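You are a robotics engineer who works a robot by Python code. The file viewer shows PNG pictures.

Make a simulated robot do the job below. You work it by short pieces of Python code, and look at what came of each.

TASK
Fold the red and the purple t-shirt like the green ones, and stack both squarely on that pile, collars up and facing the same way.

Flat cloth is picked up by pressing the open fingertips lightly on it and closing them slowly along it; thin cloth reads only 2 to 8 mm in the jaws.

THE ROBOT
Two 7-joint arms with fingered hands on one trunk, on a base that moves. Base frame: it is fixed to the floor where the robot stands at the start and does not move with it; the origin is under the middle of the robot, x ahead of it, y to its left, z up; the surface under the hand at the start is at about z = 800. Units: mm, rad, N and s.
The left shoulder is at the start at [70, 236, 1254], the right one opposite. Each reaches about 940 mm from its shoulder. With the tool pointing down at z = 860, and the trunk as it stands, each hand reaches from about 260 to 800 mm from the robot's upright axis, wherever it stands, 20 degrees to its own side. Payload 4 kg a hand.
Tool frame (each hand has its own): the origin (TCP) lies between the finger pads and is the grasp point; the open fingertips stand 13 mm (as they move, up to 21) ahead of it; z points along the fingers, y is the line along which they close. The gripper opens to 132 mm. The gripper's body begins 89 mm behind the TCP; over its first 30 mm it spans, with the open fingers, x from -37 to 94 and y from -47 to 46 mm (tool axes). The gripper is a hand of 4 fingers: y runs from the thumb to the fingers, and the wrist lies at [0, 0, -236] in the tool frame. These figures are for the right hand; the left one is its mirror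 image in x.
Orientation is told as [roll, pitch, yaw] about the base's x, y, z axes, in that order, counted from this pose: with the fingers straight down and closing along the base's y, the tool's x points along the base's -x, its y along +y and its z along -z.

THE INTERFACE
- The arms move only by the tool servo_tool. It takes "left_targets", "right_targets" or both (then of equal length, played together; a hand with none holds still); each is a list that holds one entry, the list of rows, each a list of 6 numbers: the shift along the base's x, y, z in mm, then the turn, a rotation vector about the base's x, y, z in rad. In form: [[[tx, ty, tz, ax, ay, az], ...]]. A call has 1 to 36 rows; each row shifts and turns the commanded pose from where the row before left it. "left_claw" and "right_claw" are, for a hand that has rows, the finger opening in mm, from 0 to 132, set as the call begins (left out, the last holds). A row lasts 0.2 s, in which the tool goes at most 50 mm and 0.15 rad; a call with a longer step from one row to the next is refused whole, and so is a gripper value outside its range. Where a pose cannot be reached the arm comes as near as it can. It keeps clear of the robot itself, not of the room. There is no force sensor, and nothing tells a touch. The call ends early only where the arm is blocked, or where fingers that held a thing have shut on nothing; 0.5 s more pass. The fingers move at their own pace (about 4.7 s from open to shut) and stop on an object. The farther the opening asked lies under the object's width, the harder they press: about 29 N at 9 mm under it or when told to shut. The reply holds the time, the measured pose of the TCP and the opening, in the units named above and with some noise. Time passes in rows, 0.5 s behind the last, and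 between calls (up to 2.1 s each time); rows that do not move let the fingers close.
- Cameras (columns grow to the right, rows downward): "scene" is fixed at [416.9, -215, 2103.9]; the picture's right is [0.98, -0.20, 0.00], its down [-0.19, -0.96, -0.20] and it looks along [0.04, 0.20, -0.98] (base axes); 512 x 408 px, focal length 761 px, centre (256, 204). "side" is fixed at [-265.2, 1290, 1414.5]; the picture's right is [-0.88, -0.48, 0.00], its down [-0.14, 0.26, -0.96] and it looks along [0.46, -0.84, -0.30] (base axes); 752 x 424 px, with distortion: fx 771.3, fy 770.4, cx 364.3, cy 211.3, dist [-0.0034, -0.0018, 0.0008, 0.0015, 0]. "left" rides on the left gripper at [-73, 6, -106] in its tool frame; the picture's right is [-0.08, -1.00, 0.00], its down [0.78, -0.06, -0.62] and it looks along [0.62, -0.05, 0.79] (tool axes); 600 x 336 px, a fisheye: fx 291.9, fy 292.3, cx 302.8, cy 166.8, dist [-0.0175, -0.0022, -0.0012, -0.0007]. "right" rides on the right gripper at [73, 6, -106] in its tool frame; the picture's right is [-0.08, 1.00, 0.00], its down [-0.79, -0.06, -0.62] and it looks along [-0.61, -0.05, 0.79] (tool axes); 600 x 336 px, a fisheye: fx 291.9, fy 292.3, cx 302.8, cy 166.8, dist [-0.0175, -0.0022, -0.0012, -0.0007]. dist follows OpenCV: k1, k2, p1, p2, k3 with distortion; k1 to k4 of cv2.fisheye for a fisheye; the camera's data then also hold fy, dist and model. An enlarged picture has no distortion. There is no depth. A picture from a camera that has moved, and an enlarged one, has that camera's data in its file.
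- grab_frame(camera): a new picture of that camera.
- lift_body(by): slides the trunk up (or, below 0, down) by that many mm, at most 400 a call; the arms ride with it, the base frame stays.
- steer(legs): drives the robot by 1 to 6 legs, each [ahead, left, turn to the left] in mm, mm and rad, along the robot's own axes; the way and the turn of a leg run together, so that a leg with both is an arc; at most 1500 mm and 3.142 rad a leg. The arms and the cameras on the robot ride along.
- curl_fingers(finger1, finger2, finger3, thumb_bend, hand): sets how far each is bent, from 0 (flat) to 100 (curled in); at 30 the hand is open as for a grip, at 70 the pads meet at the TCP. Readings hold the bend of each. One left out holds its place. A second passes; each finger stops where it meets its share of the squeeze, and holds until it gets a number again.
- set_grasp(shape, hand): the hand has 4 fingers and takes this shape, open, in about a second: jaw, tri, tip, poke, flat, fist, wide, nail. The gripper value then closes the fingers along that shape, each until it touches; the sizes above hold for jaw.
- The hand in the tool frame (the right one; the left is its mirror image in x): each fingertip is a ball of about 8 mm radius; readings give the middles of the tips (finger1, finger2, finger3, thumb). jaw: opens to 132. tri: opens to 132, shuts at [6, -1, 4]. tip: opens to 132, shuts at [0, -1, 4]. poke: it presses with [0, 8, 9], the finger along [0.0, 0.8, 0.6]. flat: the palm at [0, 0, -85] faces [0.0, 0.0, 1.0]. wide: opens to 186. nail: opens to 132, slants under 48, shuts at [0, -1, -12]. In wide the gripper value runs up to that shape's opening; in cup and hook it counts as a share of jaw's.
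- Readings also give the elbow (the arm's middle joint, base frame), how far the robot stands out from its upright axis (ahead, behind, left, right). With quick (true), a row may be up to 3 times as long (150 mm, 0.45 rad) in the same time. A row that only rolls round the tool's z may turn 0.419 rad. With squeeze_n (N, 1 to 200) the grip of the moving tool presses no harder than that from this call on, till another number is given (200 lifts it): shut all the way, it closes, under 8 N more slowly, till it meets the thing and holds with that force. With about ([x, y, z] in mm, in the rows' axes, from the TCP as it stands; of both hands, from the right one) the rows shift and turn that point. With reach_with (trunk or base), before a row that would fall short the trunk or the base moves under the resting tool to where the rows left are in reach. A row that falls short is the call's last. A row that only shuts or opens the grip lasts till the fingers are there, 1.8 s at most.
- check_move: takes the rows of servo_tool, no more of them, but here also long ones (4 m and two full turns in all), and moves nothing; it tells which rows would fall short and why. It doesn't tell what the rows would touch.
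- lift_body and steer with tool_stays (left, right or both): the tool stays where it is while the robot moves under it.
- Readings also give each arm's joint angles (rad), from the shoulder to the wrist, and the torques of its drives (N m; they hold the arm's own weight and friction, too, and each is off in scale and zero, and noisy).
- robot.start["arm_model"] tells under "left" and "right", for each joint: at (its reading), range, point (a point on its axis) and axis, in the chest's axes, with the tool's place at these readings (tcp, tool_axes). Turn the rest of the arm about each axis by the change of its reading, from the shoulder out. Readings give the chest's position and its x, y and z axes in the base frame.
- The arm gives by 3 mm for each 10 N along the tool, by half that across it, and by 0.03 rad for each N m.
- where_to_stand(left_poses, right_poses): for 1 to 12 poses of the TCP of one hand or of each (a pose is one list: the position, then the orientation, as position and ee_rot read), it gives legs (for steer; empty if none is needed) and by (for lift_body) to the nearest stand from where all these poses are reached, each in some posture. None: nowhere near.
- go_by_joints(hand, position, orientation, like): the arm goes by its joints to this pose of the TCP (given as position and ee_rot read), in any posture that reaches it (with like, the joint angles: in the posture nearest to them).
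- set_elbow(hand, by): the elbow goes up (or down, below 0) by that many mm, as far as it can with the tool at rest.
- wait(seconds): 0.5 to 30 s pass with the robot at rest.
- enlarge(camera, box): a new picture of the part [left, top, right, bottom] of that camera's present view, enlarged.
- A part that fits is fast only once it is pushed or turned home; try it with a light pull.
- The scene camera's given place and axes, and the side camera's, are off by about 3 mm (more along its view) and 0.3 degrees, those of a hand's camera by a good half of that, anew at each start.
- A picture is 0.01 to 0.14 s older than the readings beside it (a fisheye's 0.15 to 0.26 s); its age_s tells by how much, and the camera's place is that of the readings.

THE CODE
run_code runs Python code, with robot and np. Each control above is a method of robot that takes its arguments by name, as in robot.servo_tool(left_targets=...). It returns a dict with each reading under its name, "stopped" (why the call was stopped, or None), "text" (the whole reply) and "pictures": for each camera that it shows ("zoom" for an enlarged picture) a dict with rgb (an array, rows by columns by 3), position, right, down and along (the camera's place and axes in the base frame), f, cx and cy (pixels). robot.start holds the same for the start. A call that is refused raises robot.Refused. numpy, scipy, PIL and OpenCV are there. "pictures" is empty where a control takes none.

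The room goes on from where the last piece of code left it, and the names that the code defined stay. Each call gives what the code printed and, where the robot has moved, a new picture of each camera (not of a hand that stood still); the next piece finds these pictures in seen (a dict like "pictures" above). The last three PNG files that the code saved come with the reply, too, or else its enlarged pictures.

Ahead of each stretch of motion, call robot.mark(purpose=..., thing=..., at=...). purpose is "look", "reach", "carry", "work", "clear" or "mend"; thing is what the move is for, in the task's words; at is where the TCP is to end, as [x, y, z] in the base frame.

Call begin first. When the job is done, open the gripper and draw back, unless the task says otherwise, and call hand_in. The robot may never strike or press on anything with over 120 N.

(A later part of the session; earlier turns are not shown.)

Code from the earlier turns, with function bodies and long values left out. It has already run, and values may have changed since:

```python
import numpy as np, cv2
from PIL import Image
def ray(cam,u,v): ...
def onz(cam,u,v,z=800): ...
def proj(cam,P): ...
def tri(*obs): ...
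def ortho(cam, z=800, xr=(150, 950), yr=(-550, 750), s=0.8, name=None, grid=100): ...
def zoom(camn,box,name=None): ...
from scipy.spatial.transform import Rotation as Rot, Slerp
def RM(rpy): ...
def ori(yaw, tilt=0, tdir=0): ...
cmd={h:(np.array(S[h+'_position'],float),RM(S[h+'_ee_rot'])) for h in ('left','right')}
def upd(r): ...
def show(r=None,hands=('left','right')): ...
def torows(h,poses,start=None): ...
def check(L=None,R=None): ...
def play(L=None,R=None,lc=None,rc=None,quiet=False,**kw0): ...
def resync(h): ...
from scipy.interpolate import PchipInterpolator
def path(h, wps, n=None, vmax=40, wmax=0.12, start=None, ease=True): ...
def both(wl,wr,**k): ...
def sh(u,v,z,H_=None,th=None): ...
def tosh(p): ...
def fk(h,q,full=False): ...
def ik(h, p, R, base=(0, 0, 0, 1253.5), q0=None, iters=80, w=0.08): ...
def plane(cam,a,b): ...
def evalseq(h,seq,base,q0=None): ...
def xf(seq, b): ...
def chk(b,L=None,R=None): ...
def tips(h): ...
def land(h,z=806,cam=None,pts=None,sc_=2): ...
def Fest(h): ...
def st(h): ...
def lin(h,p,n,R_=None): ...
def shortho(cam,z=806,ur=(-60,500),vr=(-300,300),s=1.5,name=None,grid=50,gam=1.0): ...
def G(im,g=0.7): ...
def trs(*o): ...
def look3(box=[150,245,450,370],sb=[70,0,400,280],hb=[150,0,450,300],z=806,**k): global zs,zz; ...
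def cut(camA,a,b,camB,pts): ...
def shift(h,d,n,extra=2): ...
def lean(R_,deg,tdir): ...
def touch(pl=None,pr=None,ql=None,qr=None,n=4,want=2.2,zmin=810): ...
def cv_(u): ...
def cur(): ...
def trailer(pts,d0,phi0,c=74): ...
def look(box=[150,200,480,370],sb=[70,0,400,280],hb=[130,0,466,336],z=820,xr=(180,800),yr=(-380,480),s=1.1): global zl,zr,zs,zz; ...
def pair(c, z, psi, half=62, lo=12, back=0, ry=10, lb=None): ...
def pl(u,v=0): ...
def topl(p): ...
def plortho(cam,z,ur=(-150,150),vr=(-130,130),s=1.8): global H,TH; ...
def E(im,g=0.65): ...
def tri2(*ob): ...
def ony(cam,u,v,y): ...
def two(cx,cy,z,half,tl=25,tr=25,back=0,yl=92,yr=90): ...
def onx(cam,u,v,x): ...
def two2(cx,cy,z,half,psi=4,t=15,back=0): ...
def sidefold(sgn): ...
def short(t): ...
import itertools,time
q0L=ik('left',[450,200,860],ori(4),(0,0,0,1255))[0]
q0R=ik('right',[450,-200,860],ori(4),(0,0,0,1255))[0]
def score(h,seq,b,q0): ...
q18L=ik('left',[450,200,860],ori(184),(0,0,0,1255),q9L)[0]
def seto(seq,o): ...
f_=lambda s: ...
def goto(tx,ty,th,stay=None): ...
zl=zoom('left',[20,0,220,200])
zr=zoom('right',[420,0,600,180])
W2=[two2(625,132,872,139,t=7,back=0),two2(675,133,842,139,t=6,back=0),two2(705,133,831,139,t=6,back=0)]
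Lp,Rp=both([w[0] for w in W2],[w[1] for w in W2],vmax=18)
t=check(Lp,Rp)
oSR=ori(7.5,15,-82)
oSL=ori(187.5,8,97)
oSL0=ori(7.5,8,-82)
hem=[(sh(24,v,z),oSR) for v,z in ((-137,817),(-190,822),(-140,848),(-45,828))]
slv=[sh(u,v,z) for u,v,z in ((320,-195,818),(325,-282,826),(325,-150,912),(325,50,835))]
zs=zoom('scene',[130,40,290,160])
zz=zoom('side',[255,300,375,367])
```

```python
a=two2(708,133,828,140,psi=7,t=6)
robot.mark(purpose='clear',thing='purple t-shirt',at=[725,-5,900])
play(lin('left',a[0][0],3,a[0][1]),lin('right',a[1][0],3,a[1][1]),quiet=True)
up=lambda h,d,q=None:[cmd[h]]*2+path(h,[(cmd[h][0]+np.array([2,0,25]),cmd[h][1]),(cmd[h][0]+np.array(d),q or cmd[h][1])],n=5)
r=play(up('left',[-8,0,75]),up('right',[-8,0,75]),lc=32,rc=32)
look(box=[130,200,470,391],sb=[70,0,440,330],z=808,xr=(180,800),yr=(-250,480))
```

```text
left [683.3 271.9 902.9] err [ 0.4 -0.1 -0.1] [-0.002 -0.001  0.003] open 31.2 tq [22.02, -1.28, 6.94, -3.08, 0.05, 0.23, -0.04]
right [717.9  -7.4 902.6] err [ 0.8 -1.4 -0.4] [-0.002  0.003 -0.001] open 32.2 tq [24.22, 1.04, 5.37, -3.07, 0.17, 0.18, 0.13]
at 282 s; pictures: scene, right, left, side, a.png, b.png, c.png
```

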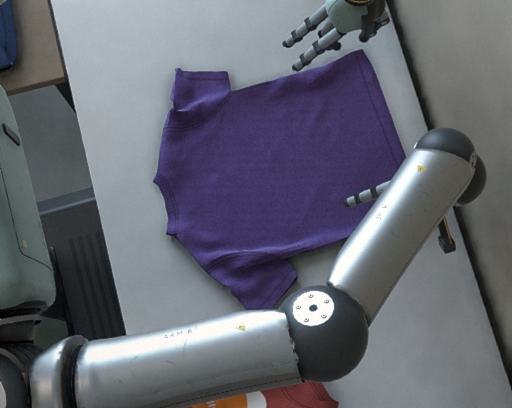

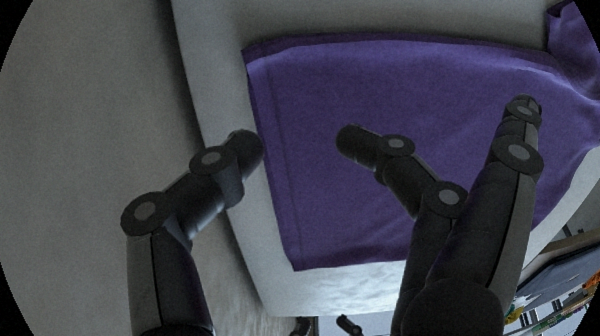

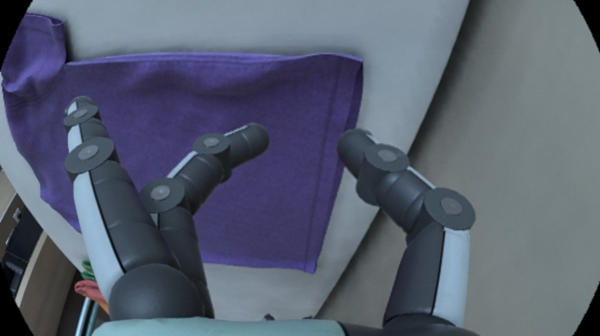

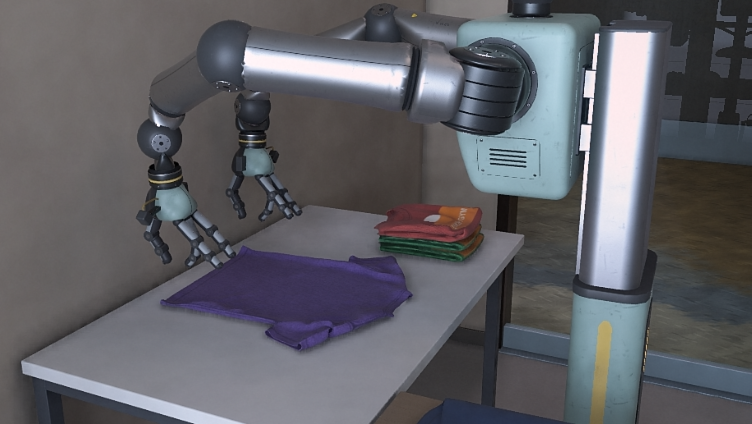

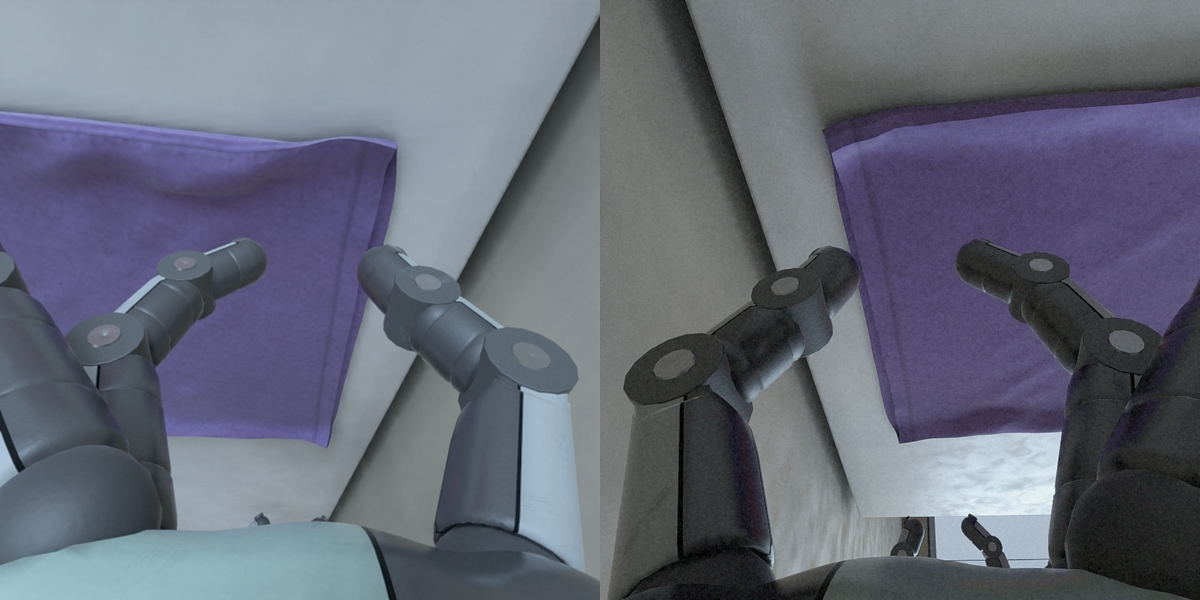

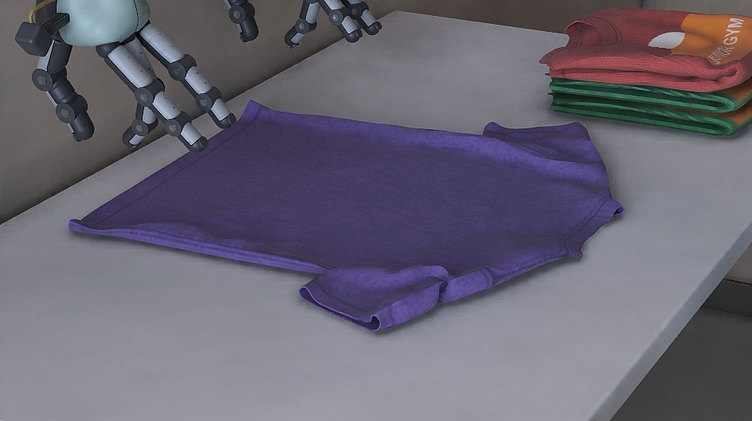

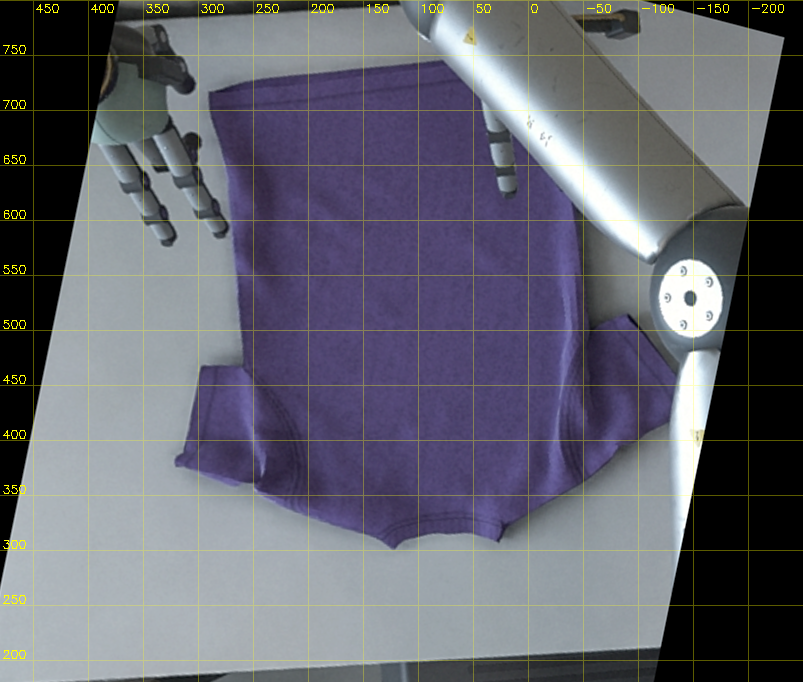

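```python
sc=seen['scene']
print('hemL',tri2((zl,396,148),(zz,70,224),(zr,300,442)),onz(zl,396,148,810).round(0),onz(sc,361,49.5,810).round(0))
print('hemR',tri2((zr,224,130),(zz,249,100),(zl,328,446)))
print('collarL',onz(zz,580,255,808).round(0),'collarR',onz(zz,622,208,812).round(0))
print('cuffL',onz(zz,303,292,811).round(0),onz(zz,380,324,811).round(0))
print('cuffR',onz(zz,487,126,815).round(0),onz(zz,585,125,812).round(0))
H=np.array([735,131.]); TH=187.5
zs=zoom('scene',[130,20,450,330]); shortho(zs,name='c.png',gam=0.65,s=1.6,z=808,ur=(-40,480),vr=(-290,290))
```

```text
hemL ([718.7, 288.0, 818.3], [3.1, 2.3, 2.4]) [724. 283. 810.] [713. 289. 810.]
hemR ([759.9, -22.0, 822.8], [2.4, 2.4, 1.5])
collarL [311. 119. 808.] collarR [318.  21. 812.]
cuffL [471. 292. 811.] [387. 309. 811.]
cuffR [522. -95. 815.] [ 440. -152.  812.]
at 282 s; pictures: c.png
```

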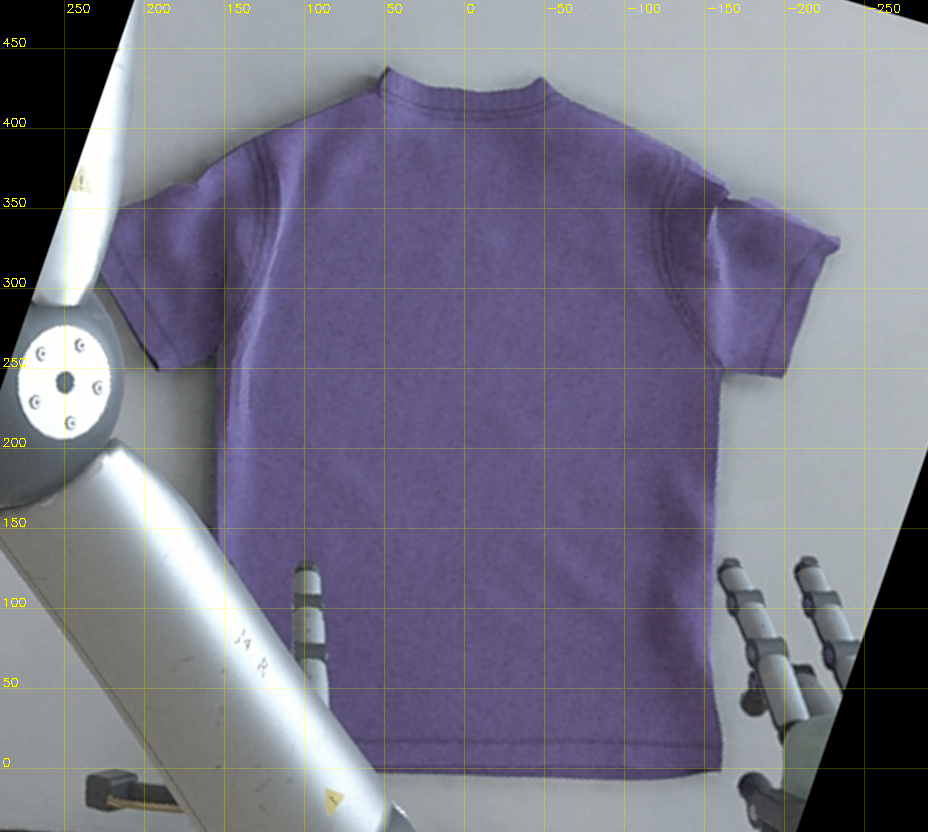

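```python
off=np.array([5,-2,0.])
oSL=ori(184,8,94); oSR=ori(7.5,13,-82)
pS=sh(308,-200,850)+off; pH=sh(26,-139,850)+off
robot.mark(purpose='reach',thing='purple t-shirt left sleeve and hem',at=pS.tolist())
goto(52,31,0.40)
show()
Lp,Rp=both([((pS+cmd['left'][0])/2+[0,0,20],ori(150,7,100)),(pS,oSL)],[((pH+cmd['right'][0])/2+[-8,0,15],ori(60,10,-75)),(pH,oSR)])
t=check(Lp,Rp); print(len(Lp),' | '.join(l[:250] for l in t.split('\n') if 'fingertips' not in l))
def lookh(z=806,hb=[150,40,450,300]):
    global zl,zr
    ims=[]
    for h in ('left','right'):
        c=zoom(h,hb); im=G(c['rgb']).copy()
        T=tips(h)
        for t_ in (T[1],T[3]):
            u=proj(c,t_); cv2.circle(im,(int(u[0]),int(u[1])),3,(0,255,255),-1)
            u=proj(c,[t_[0],t_[1],z]); cv2.circle(im,(int(u[0]),int(u[1])),4,(0,255,0),-1)
        ims.append(im)
        if h=='left': zl=c
        else: zr=c
    Image.fromarray(np.hstack(ims)).save('a.png'); print(ims[0].shape)
if 'every' in t:
    r=play(Lp,Rp,lc=31,rc=31)
    lookh(810); zz=zoom('side',[130,230,400,382],'b.png')
```

```text
steer None [52.7, 28.6, 0.402] [58.0, 30.9, 1254.4]
left [579.8 454.2 902.6] err [0. 0. 0.] [0. 0. 0.] open 31.2 tq [21.7, -0.21, 6.53, -2.42, 0.06, -0.04, 0.1]
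right [698.7 199.1 902.2] err [0. 0. 0.] [0. 0. 0.] open 32.2 tq [23.71, 0.77, 6.39, -1.84, 0.11, 0.14, 0.21]
18 every row is in reach
left [407.4 287.6 850.4] err [-1.1  0.5  0.4] [-0.001 -0.     0.002] open 31.2 tq [16.24, -0.18, 7.78, 1.18, 0.33, 0.19, 0.07]
right [695.5 263.8 850.5] err [-0.6  0.4  0.5] [-0.005  0.004 -0.002] open 31.4 tq [25.2, -0.85, 5.95, 0.32, 0.27, 0.15, 0.11]
(600, 600, 3)
at 288 s; pictures: scene, right, left, side, a.png, b.png
```

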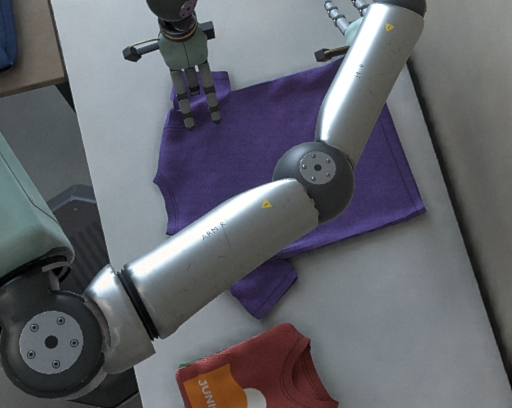

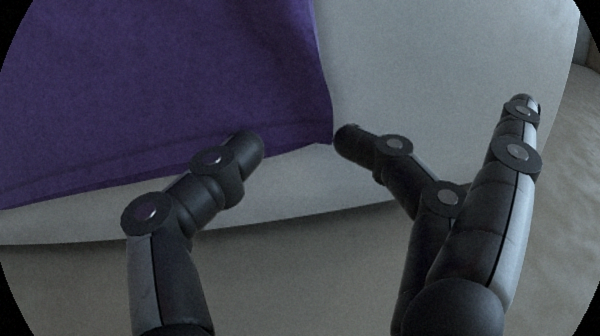

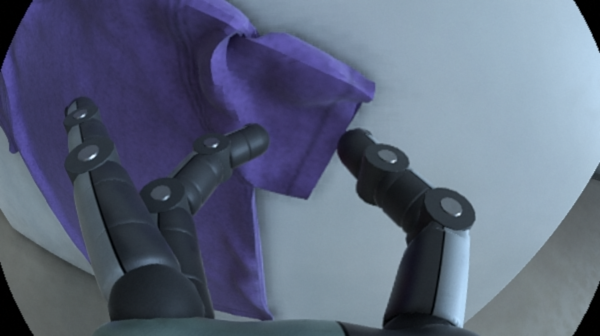

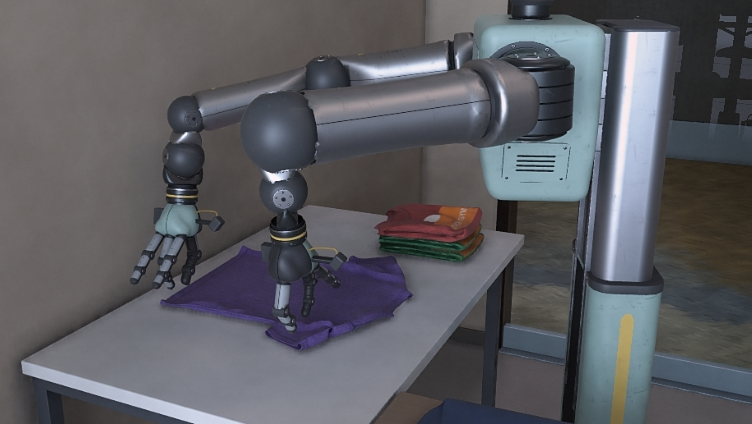

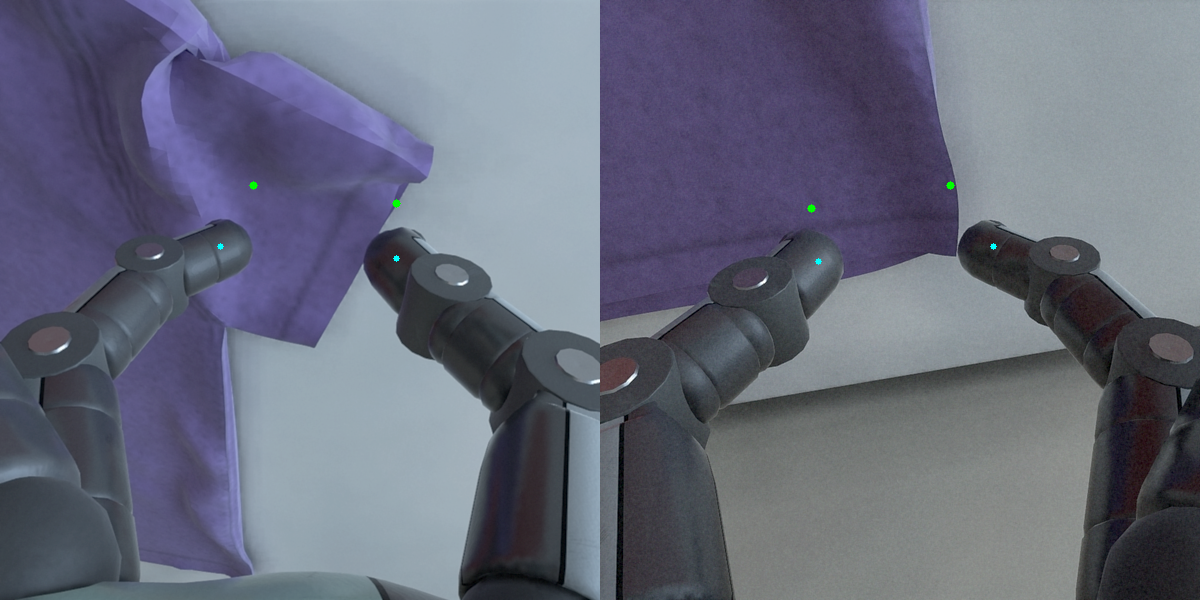

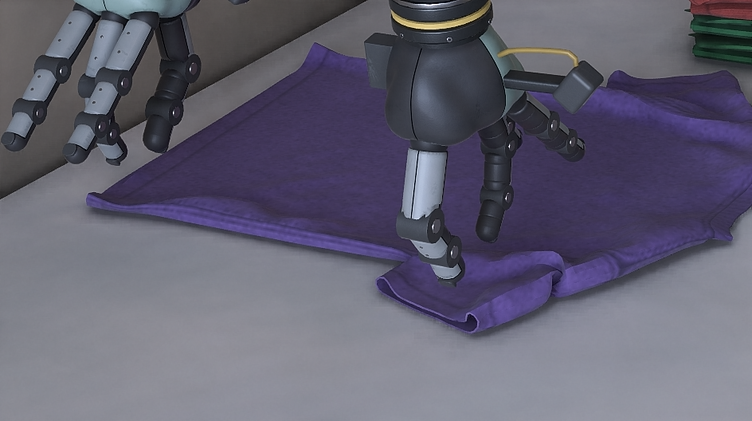

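```python
vd=np.array([np.sin(np.radians(7.5)),-np.cos(np.radians(7.5)),0]); ud=np.array([-np.cos(np.radians(7.5)),-np.sin(np.radians(7.5)),0])
oSL=ori(184,5,94); oSR=lean(ori(7.5,0,0),4,187)
pS2=pS-vd*5-ud*4; pS2[2]=815; pH2=pH-vd*7; pH2[2]=815
t=check(lin('left',pS2,4,oSL),lin('right',pH2,4,oSR)); print(t[:200])
if 'every' in t:
    robot.mark(purpose='reach',thing='purple t-shirt left sleeve and hem',at=pS2.tolist())
    play(lin('left',pS2+[0,0,14],3,oSL),lin('right',pH2+[0,0,14],3,oSR),quiet=True)
    touch(pS2,pH2,oSL,oSR,n=3)
    show(); print(tips('left').round(0),tips('right').round(0))
    lookh(810,[200,60,400,260]); zz=zoom('side',[130,250,350,374],'b.png')
```

```text
every row is in reach
left fingertips at the last pose, as now bent (base frame): [[396.0, 190.0, 836.0], [413.0, 270.0, 813.0], [441.0, 194.0, 836.0], [410.0, 318.0, 809.0]]
right fingertips at the l
left z 815.0 give 3.7
right z 815.0 give 0.7
left z 815.0 give 3.8
right z 812.3 give 3.0
left [411.1 294.2 818.8] err [-0.7  1.6  3.8] [ 0.009 -0.006  0.002] open 31.4 tq [13.47, -1.18, 5.84, 1.04, 0.35, 0.26, 0.17]
right [694.7 270.8 815.3] err [-0.5  0.4  3. ] [-0.007  0.001 -0.   ] open 31.4 tq [20.79, -1.46, 2.22, -2.97, 0.01, 0.44, 0.16]
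[[396. 191. 838.]
 [413. 270. 816.]
 [441. 196. 839.]
 [410. 319. 814.]] [[658. 367. 823.]
 [693. 294. 810.]
 [704. 376. 829.]
 [698. 246. 813.]]
(600, 600, 3)
at 292 s; pictures: scene, right, left, side, a.png, b.png
```

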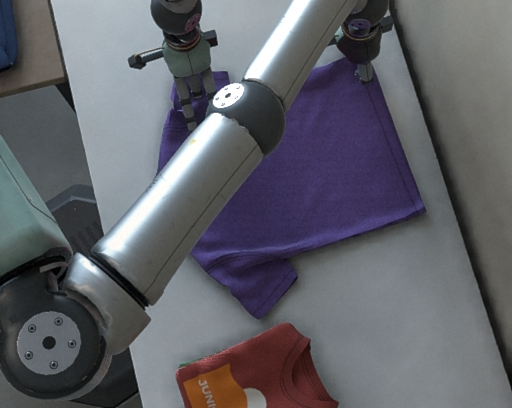

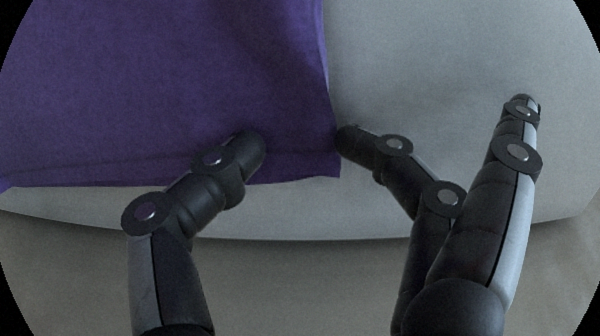

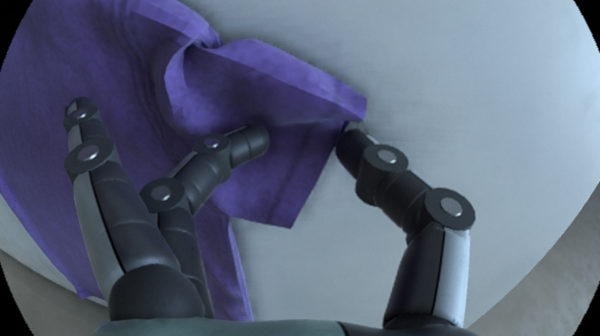

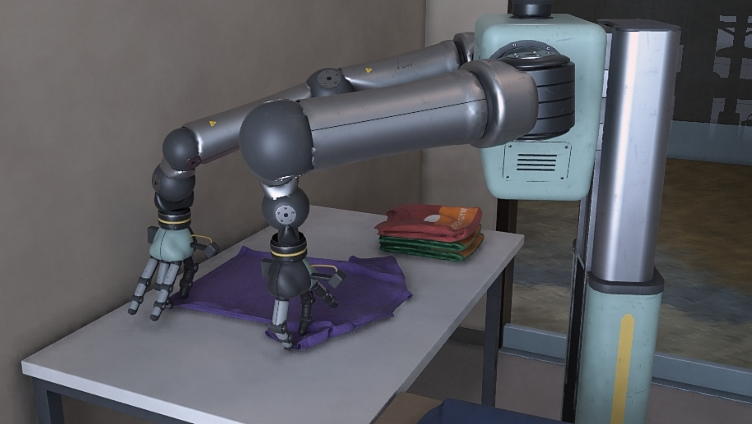

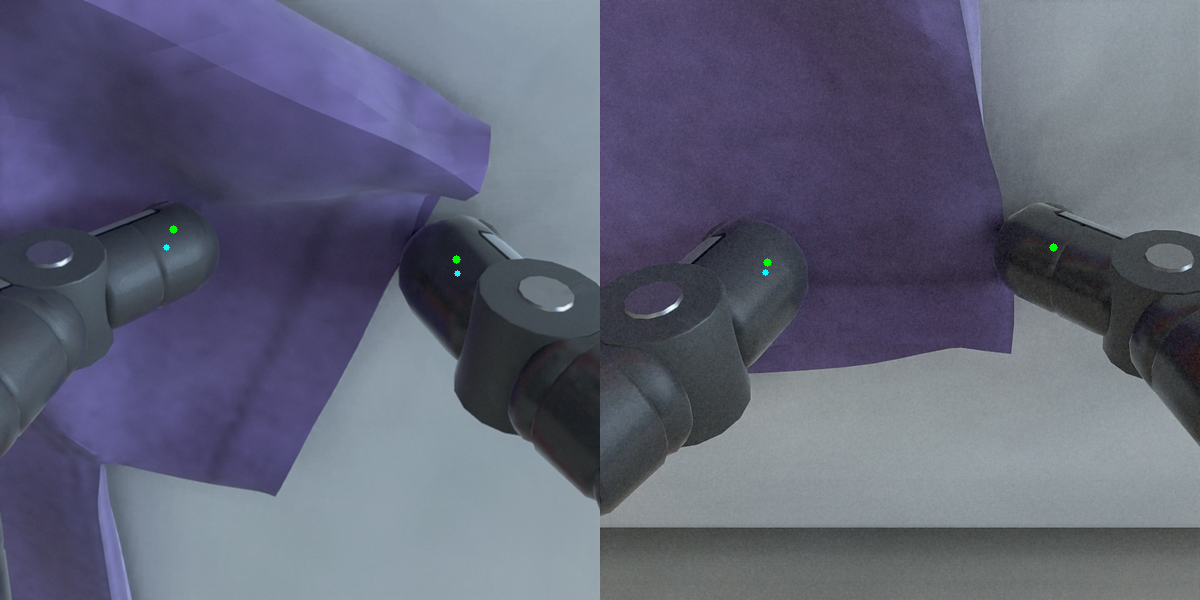

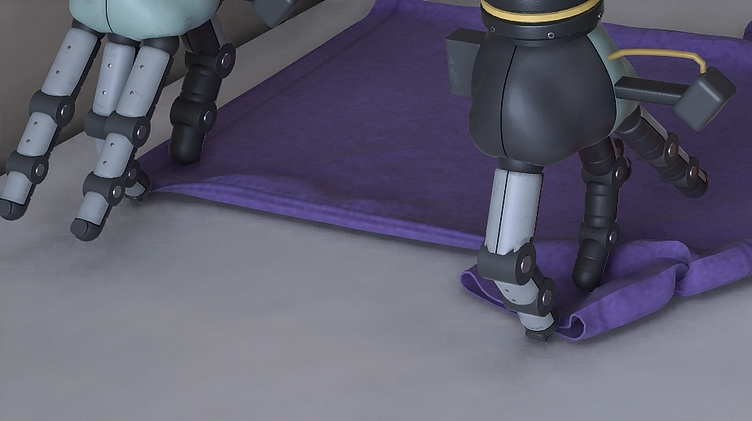

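```python
r=play(shift('left',vd*14+[0,0,0.8],6),shift('right',vd*14+[0,0,0.5],6),lc=0,rc=0)
lookh(810,[200,60,400,260]); zz=zoom('side',[130,250,350,374],'b.png')
print(tosh(cmd['left'][0]-off),tosh(cmd['right'][0]-off))
```

```text
left [412.8 280.1 818.7] err [-0.9  1.4  2.9] [ 0.004 -0.005  0.002] open 0.0 tq [14.02, -0.43, 5.87, 1.3, 0.52, 0.02, 0.0]
right [696.4 257.5 816.8] err [-0.6  1.   4. ] [-0.004  0.001 -0.   ] open 0.0 tq [21.24, -0.31, 2.41, -1.36, 0.02, 0.1, 0.08]
(600, 600, 3)
[ 304. -191.] [  26. -132.]
at 294 s; pictures: scene, right, left, side, a.png, b.png
```

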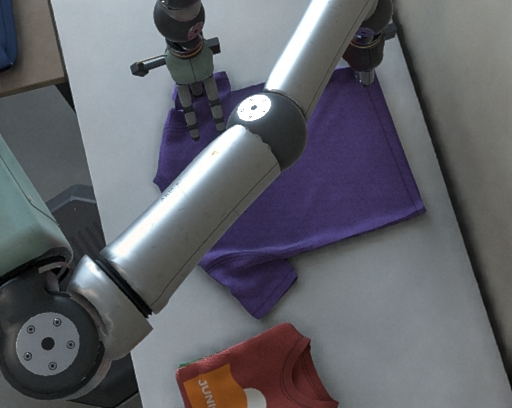

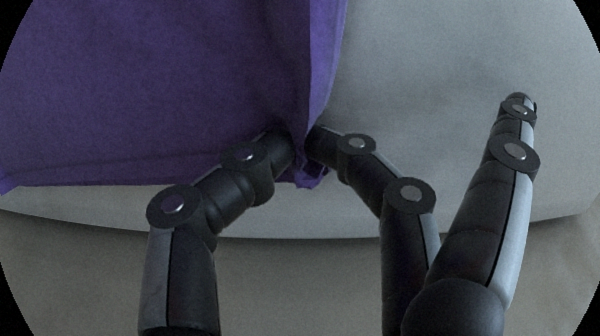

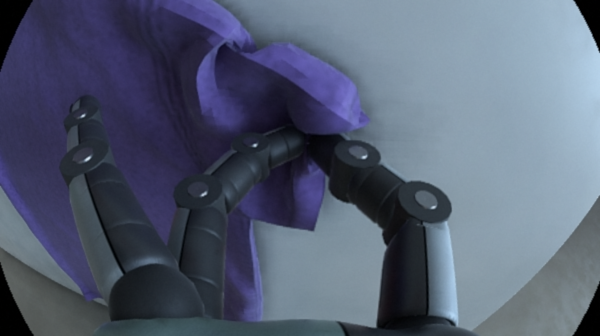

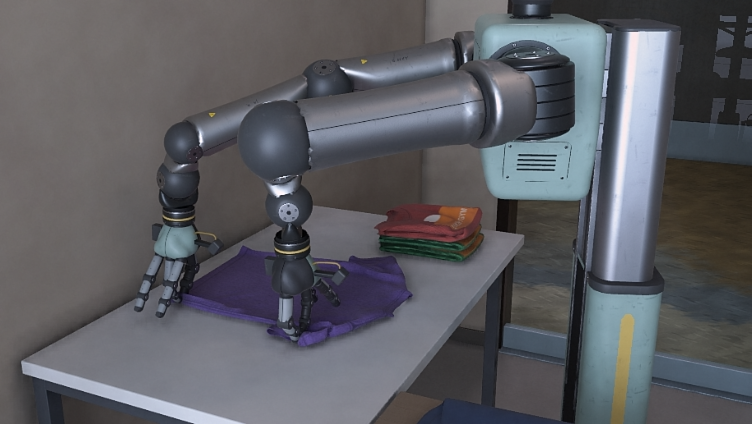

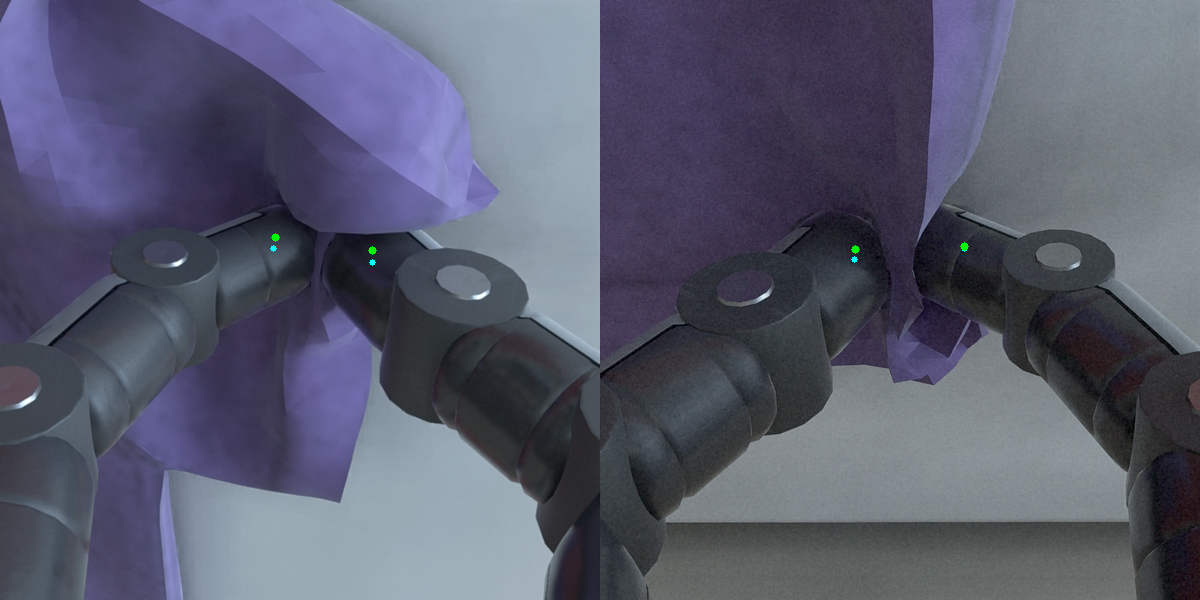

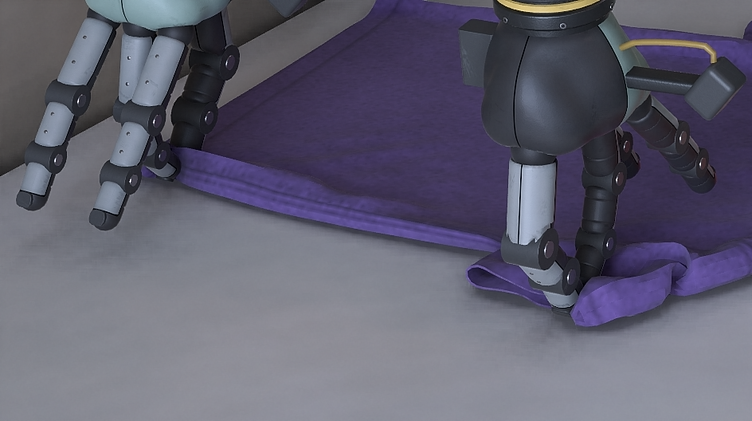

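```python
pL0,pR0=cmd['left'][0].copy(),cmd['right'][0].copy()
oSR2=lean(ori(7.5,12,-82),4,187)
wl=[(pL0-vd*18+[0,0,10],oSL),(pL0-vd*68+ud*3+[0,0,12],oSL)]
wr=[(pR0-vd*3+[0,0,10],lean(ori(7.5,3,-82),4,187)),(pR0-vd*53+[0,0,12],oSR2)]
Lp,Rp=both(wl,wr,vmax=11)
t=check(Lp,Rp); print(len(Lp),t[:200])
if 'every' in t:
    robot.mark(purpose='work',thing='purple t-shirt (pull it flat)',at=wl[-1][0].tolist())
    r=play(Lp,Rp)
    lookh(810,[150,0,450,300]); zz=zoom('side',[120,225,430,400],'b.png')
    zs=zoom('scene',[130,0,450,320]); shortho(zs,name='c.png',gam=0.65,s=1.5,z=808,ur=(-40,480),vr=(-340,250))
```

```text
9 every row is in reach
left fingertips at the last pose, as now bent (base frame): [[385.0, 248.0, 845.0], [402.0, 340.0, 823.0], [431.0, 251.0, 845.0], [401.0, 357.0, 823.0]]
right fingertips at the l
left [401.3 346.  828.1] err [-0.5  0.3  0.3] [-0.001 -0.002 -0.   ] open 0.0 tq [16.08, -0.35, 7.92, 0.18, 0.05, 0.13, 0.1]
right [689.1 309.6 825.3] err [-1.   0.6  0.5] [-0.005  0.001  0.002] open 0.0 tq [24.18, -0.42, 4.36, -1.7, 0.4, 0.12, 0.02]
(600, 600, 3)
at 297 s; pictures: scene, right, left, side, a.png, b.png, c.png
```

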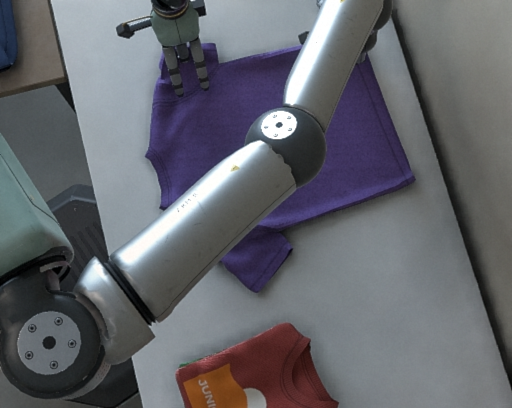

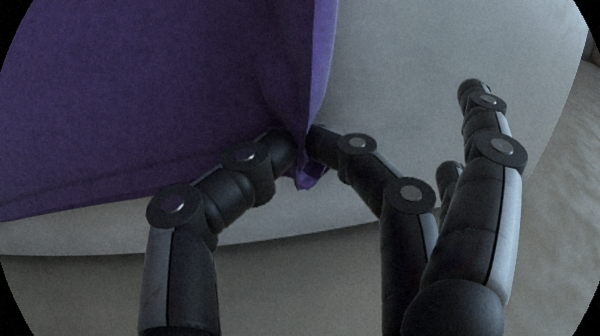

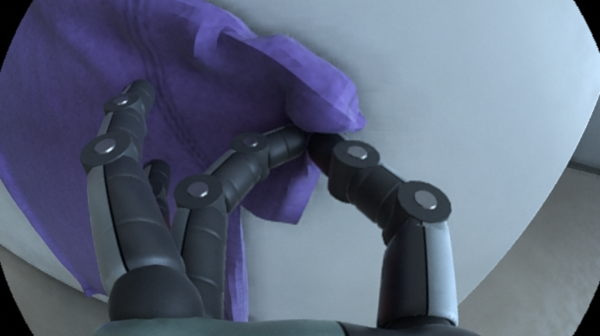

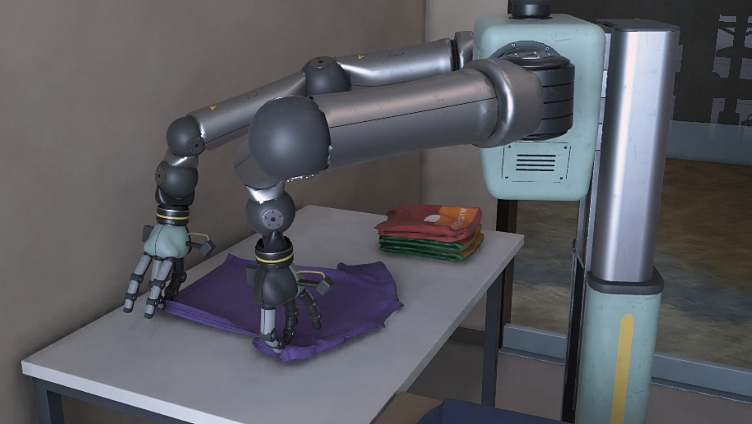

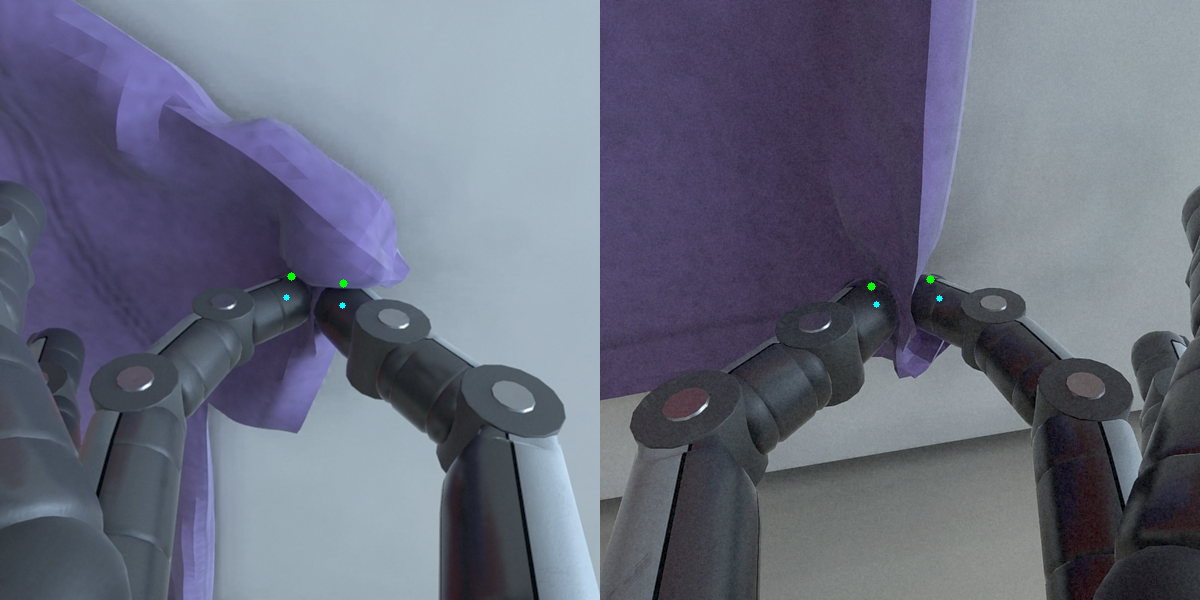

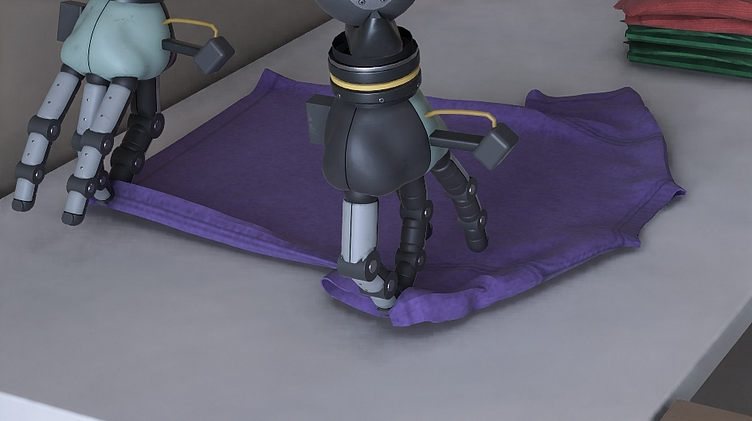

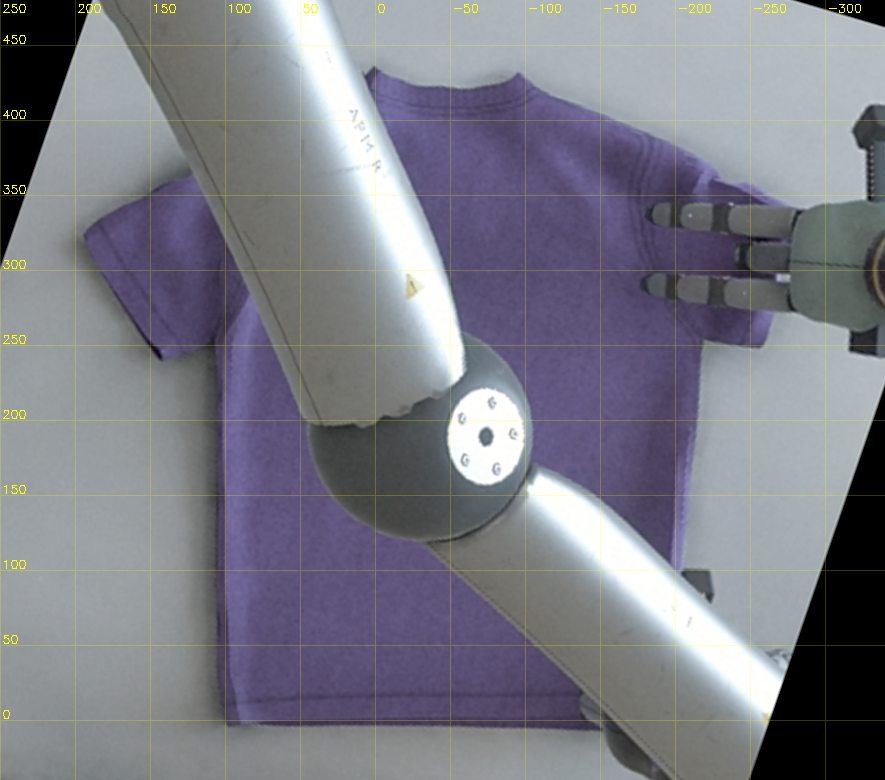

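```python
H=sh(-2,-58,0)[:2]; TH=188.5
ud=np.array([np.cos(np.radians(TH)),np.sin(np.radians(TH)),0]); vd=np.array([-ud[1],ud[0],0])
uL,vL=tosh(cmd['left'][0]-off); uR,vR=tosh(cmd['right'][0]-off); print(H,uL,vL,uR,vR)
oR3=lambda t:lean(ori(8.5,t,-81.5),4,188)
oSL=ori(187,5,97)
wl=[(sh(uL,-v,z)+off,oSL) for v,z in ((192,848),(155,886),(95,908),(38,896),(0,868),(-16,846))]
wr=[(sh(uR,-v,z)+off,oR3(t)) for v,z,t in ((119,832,11),(106,842,10),(89,847,8),(74,845,6),(63,838,4),(57,832,3))]
def sync(wl,wr,k=3):
    out=[]
    for h,w in (('left',wl),('right',wr)):
        pts=[cmd[h]]+w; t=np.arange(len(pts)); f=PchipInterpolator(t,np.array([p for p,_ in pts])); sl=Slerp(t,Rot.concatenate([q for _,q in pts]))
        s=np.linspace(0,t[-1],k*len(w)+1)[1:]; out.append([(f(x),sl(x)) for x in s])
    return out
Lp,Rp=sync(wl,wr)
t=check(Lp,Rp); print(len(Lp),t[:200])
if 'every' in t:
    robot.mark(purpose='work',thing='purple t-shirt (fold the left side in)',at=wl[-1][0].tolist())
    r=play(Lp,Rp)
    lookh(810,[150,0,450,300]); zz=zoom('side',[150,225,430,383],'b.png')
    zs=zoom('scene',[130,0,450,320]); shortho(zs,name='c.png',gam=0.65,s=1.5,z=812,ur=(-40,480),vr=(-200,290))
```

```text
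[729.41237057 188.76485434] 305.4 -206.4 25.8 -127.5
18 every row is in reach
left fingertips at the last pose, as now bent (base frame): [[421.0, 46.0, 849.0], [436.0, 120.0, 841.0], [467.0, 51.0, 849.0], [433.0, 137.0, 842.0]]
right fingertips at the las
left [435.1 126.7 846.7] err [0.4 0.9 0.7] [-0.002  0.002  0.   ] open 0.0 tq [16.44, 0.06, 8.2, 0.21, 0.22, -0.02, 0.06]
right [699.8 240.7 832.7] err [-0.7  1.4  0.7] [-0.001  0.007  0.002] open 0.0 tq [23.81, -0.18, 4.59, -1.02, 0.15, 0.0, -0.02]
(600, 600, 3)
at 302 s; pictures: scene, right, left, side, a.png, b.png, c.png
```

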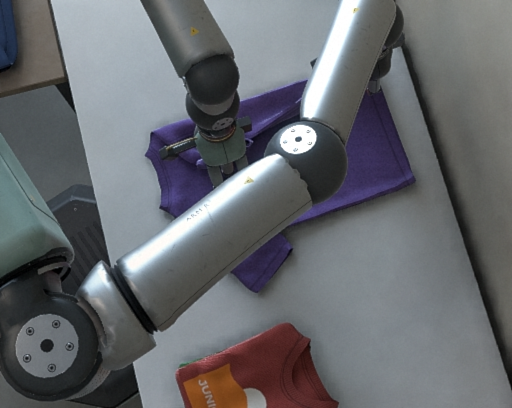

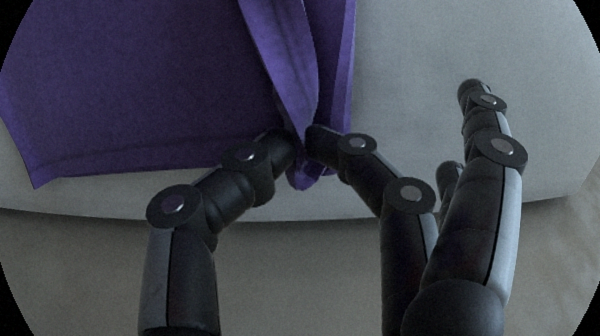

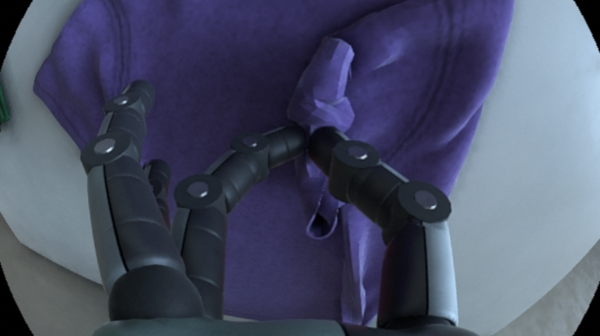

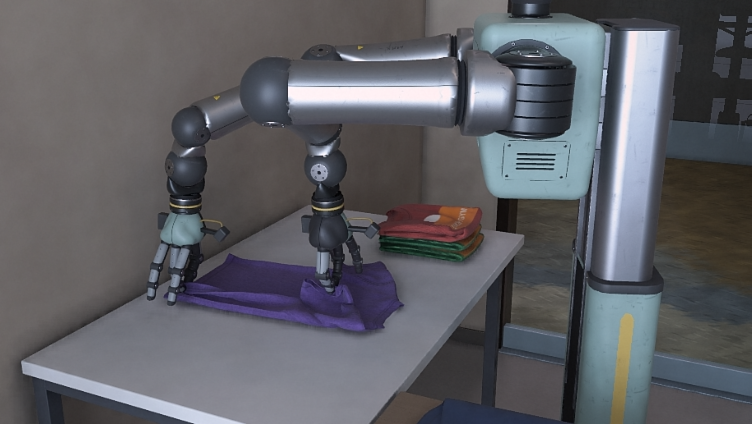

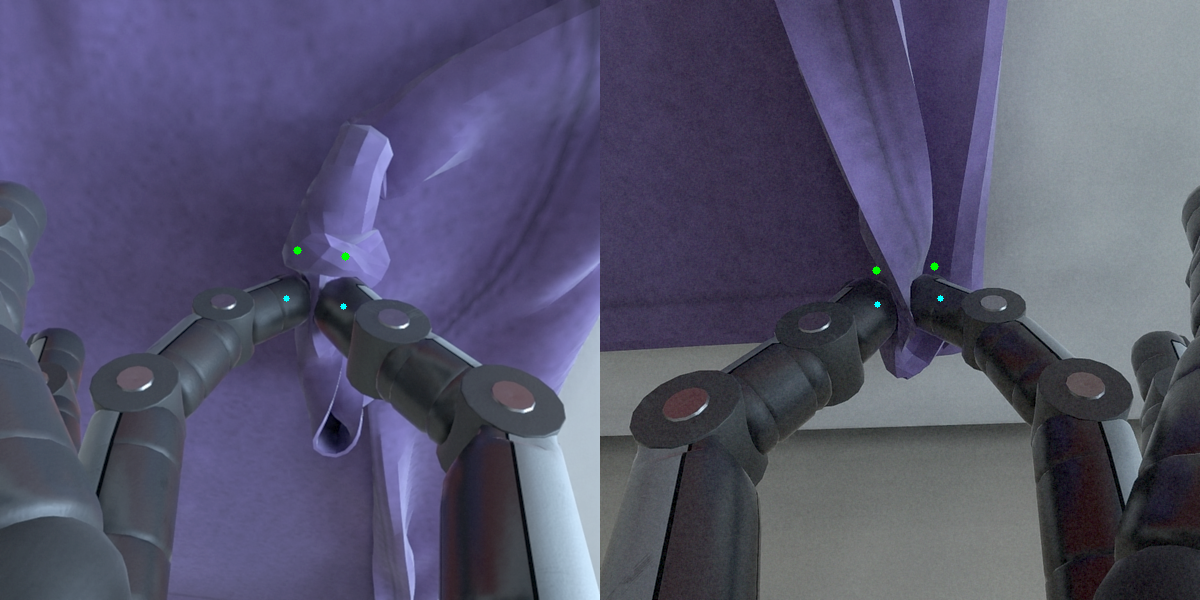

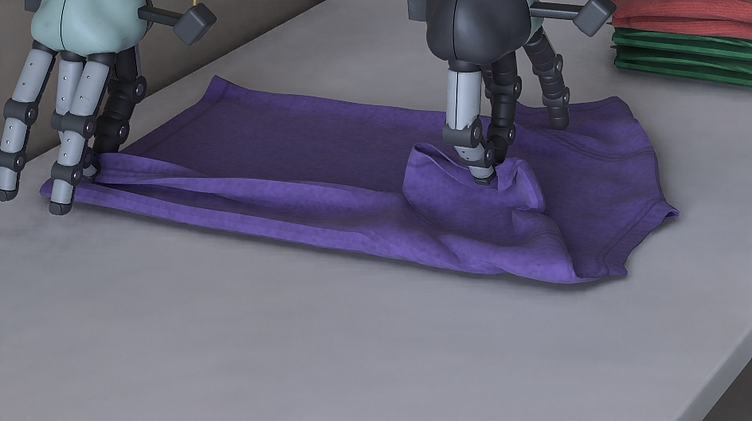

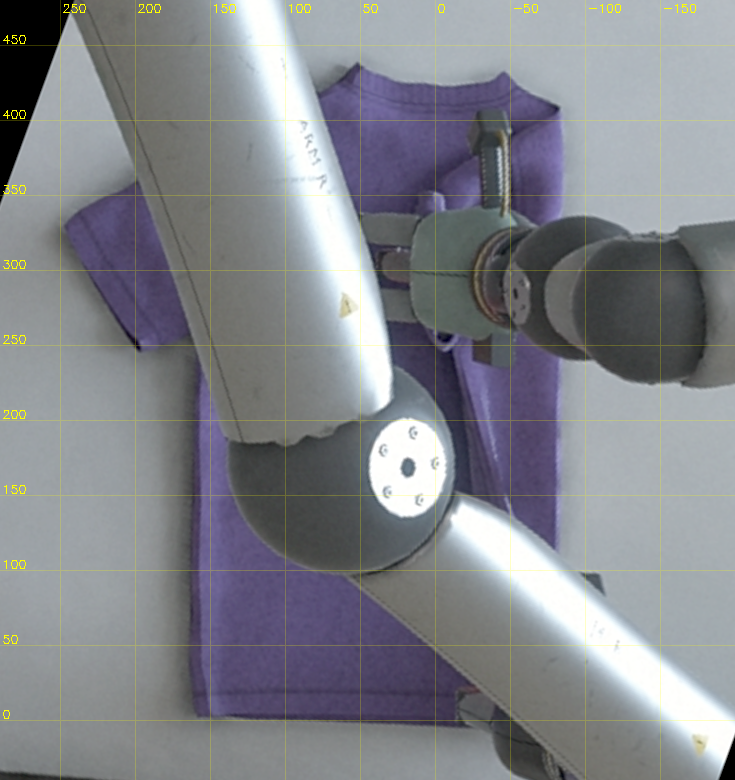

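```python
oRb=oR3(0)
wl=[(sh(uL,v,z)+off,oSL) for v,z in ((22,840),(45,831),(75,830),(100,834),(115,865))]
wr=[(sh(uR,v,z)+off,oRb) for v,z in ((-53,830),(-35,827.5),(-12,827.5),(8,830),(22,862))]
Lp,Rp=sync(wl,wr,3)
Lp=[cmd['left']]*2+Lp; Rp=[cmd['right']]*2+Rp
t=check(Lp,Rp); print(len(Lp),t[:100])
if 'every' in t:
    robot.mark(purpose='work',thing='purple t-shirt (smooth the left fold)',at=wl[-1][0].tolist())
    r=play(Lp,Rp,lc=25,rc=25)
    lookh(810,[150,0,480,330]); zz=zoom('side',[150,225,430,383],'b.png')
    zs=zoom('scene',[130,0,450,320]); shortho(zs,name='c.png',gam=0.65,s=1.5,z=812,ur=(-40,480),vr=(-200,290))
```

```text
17 every row is in reach
left fingertips at the last pose, as now bent (base frame): [[436.0, -52.0, 86
left [450.2  28.3 865.3] err [0.8 0.4 0.3] [-0.     0.004  0.001] open 26.6 tq [14.95, -0.31, 8.26, -0.9, 0.28, -0.01, 0.1]
right [711.9 161.8 862.4] err [-0.2  0.6  0.4] [-0.002 -0.003 -0.001] open 26.5 tq [24.14, 0.37, 6.7, -0.92, -0.02, 0.08, 0.06]
(600, 600, 3)
at 306 s; pictures: scene, right, left, side, a.png, b.png, c.png
```

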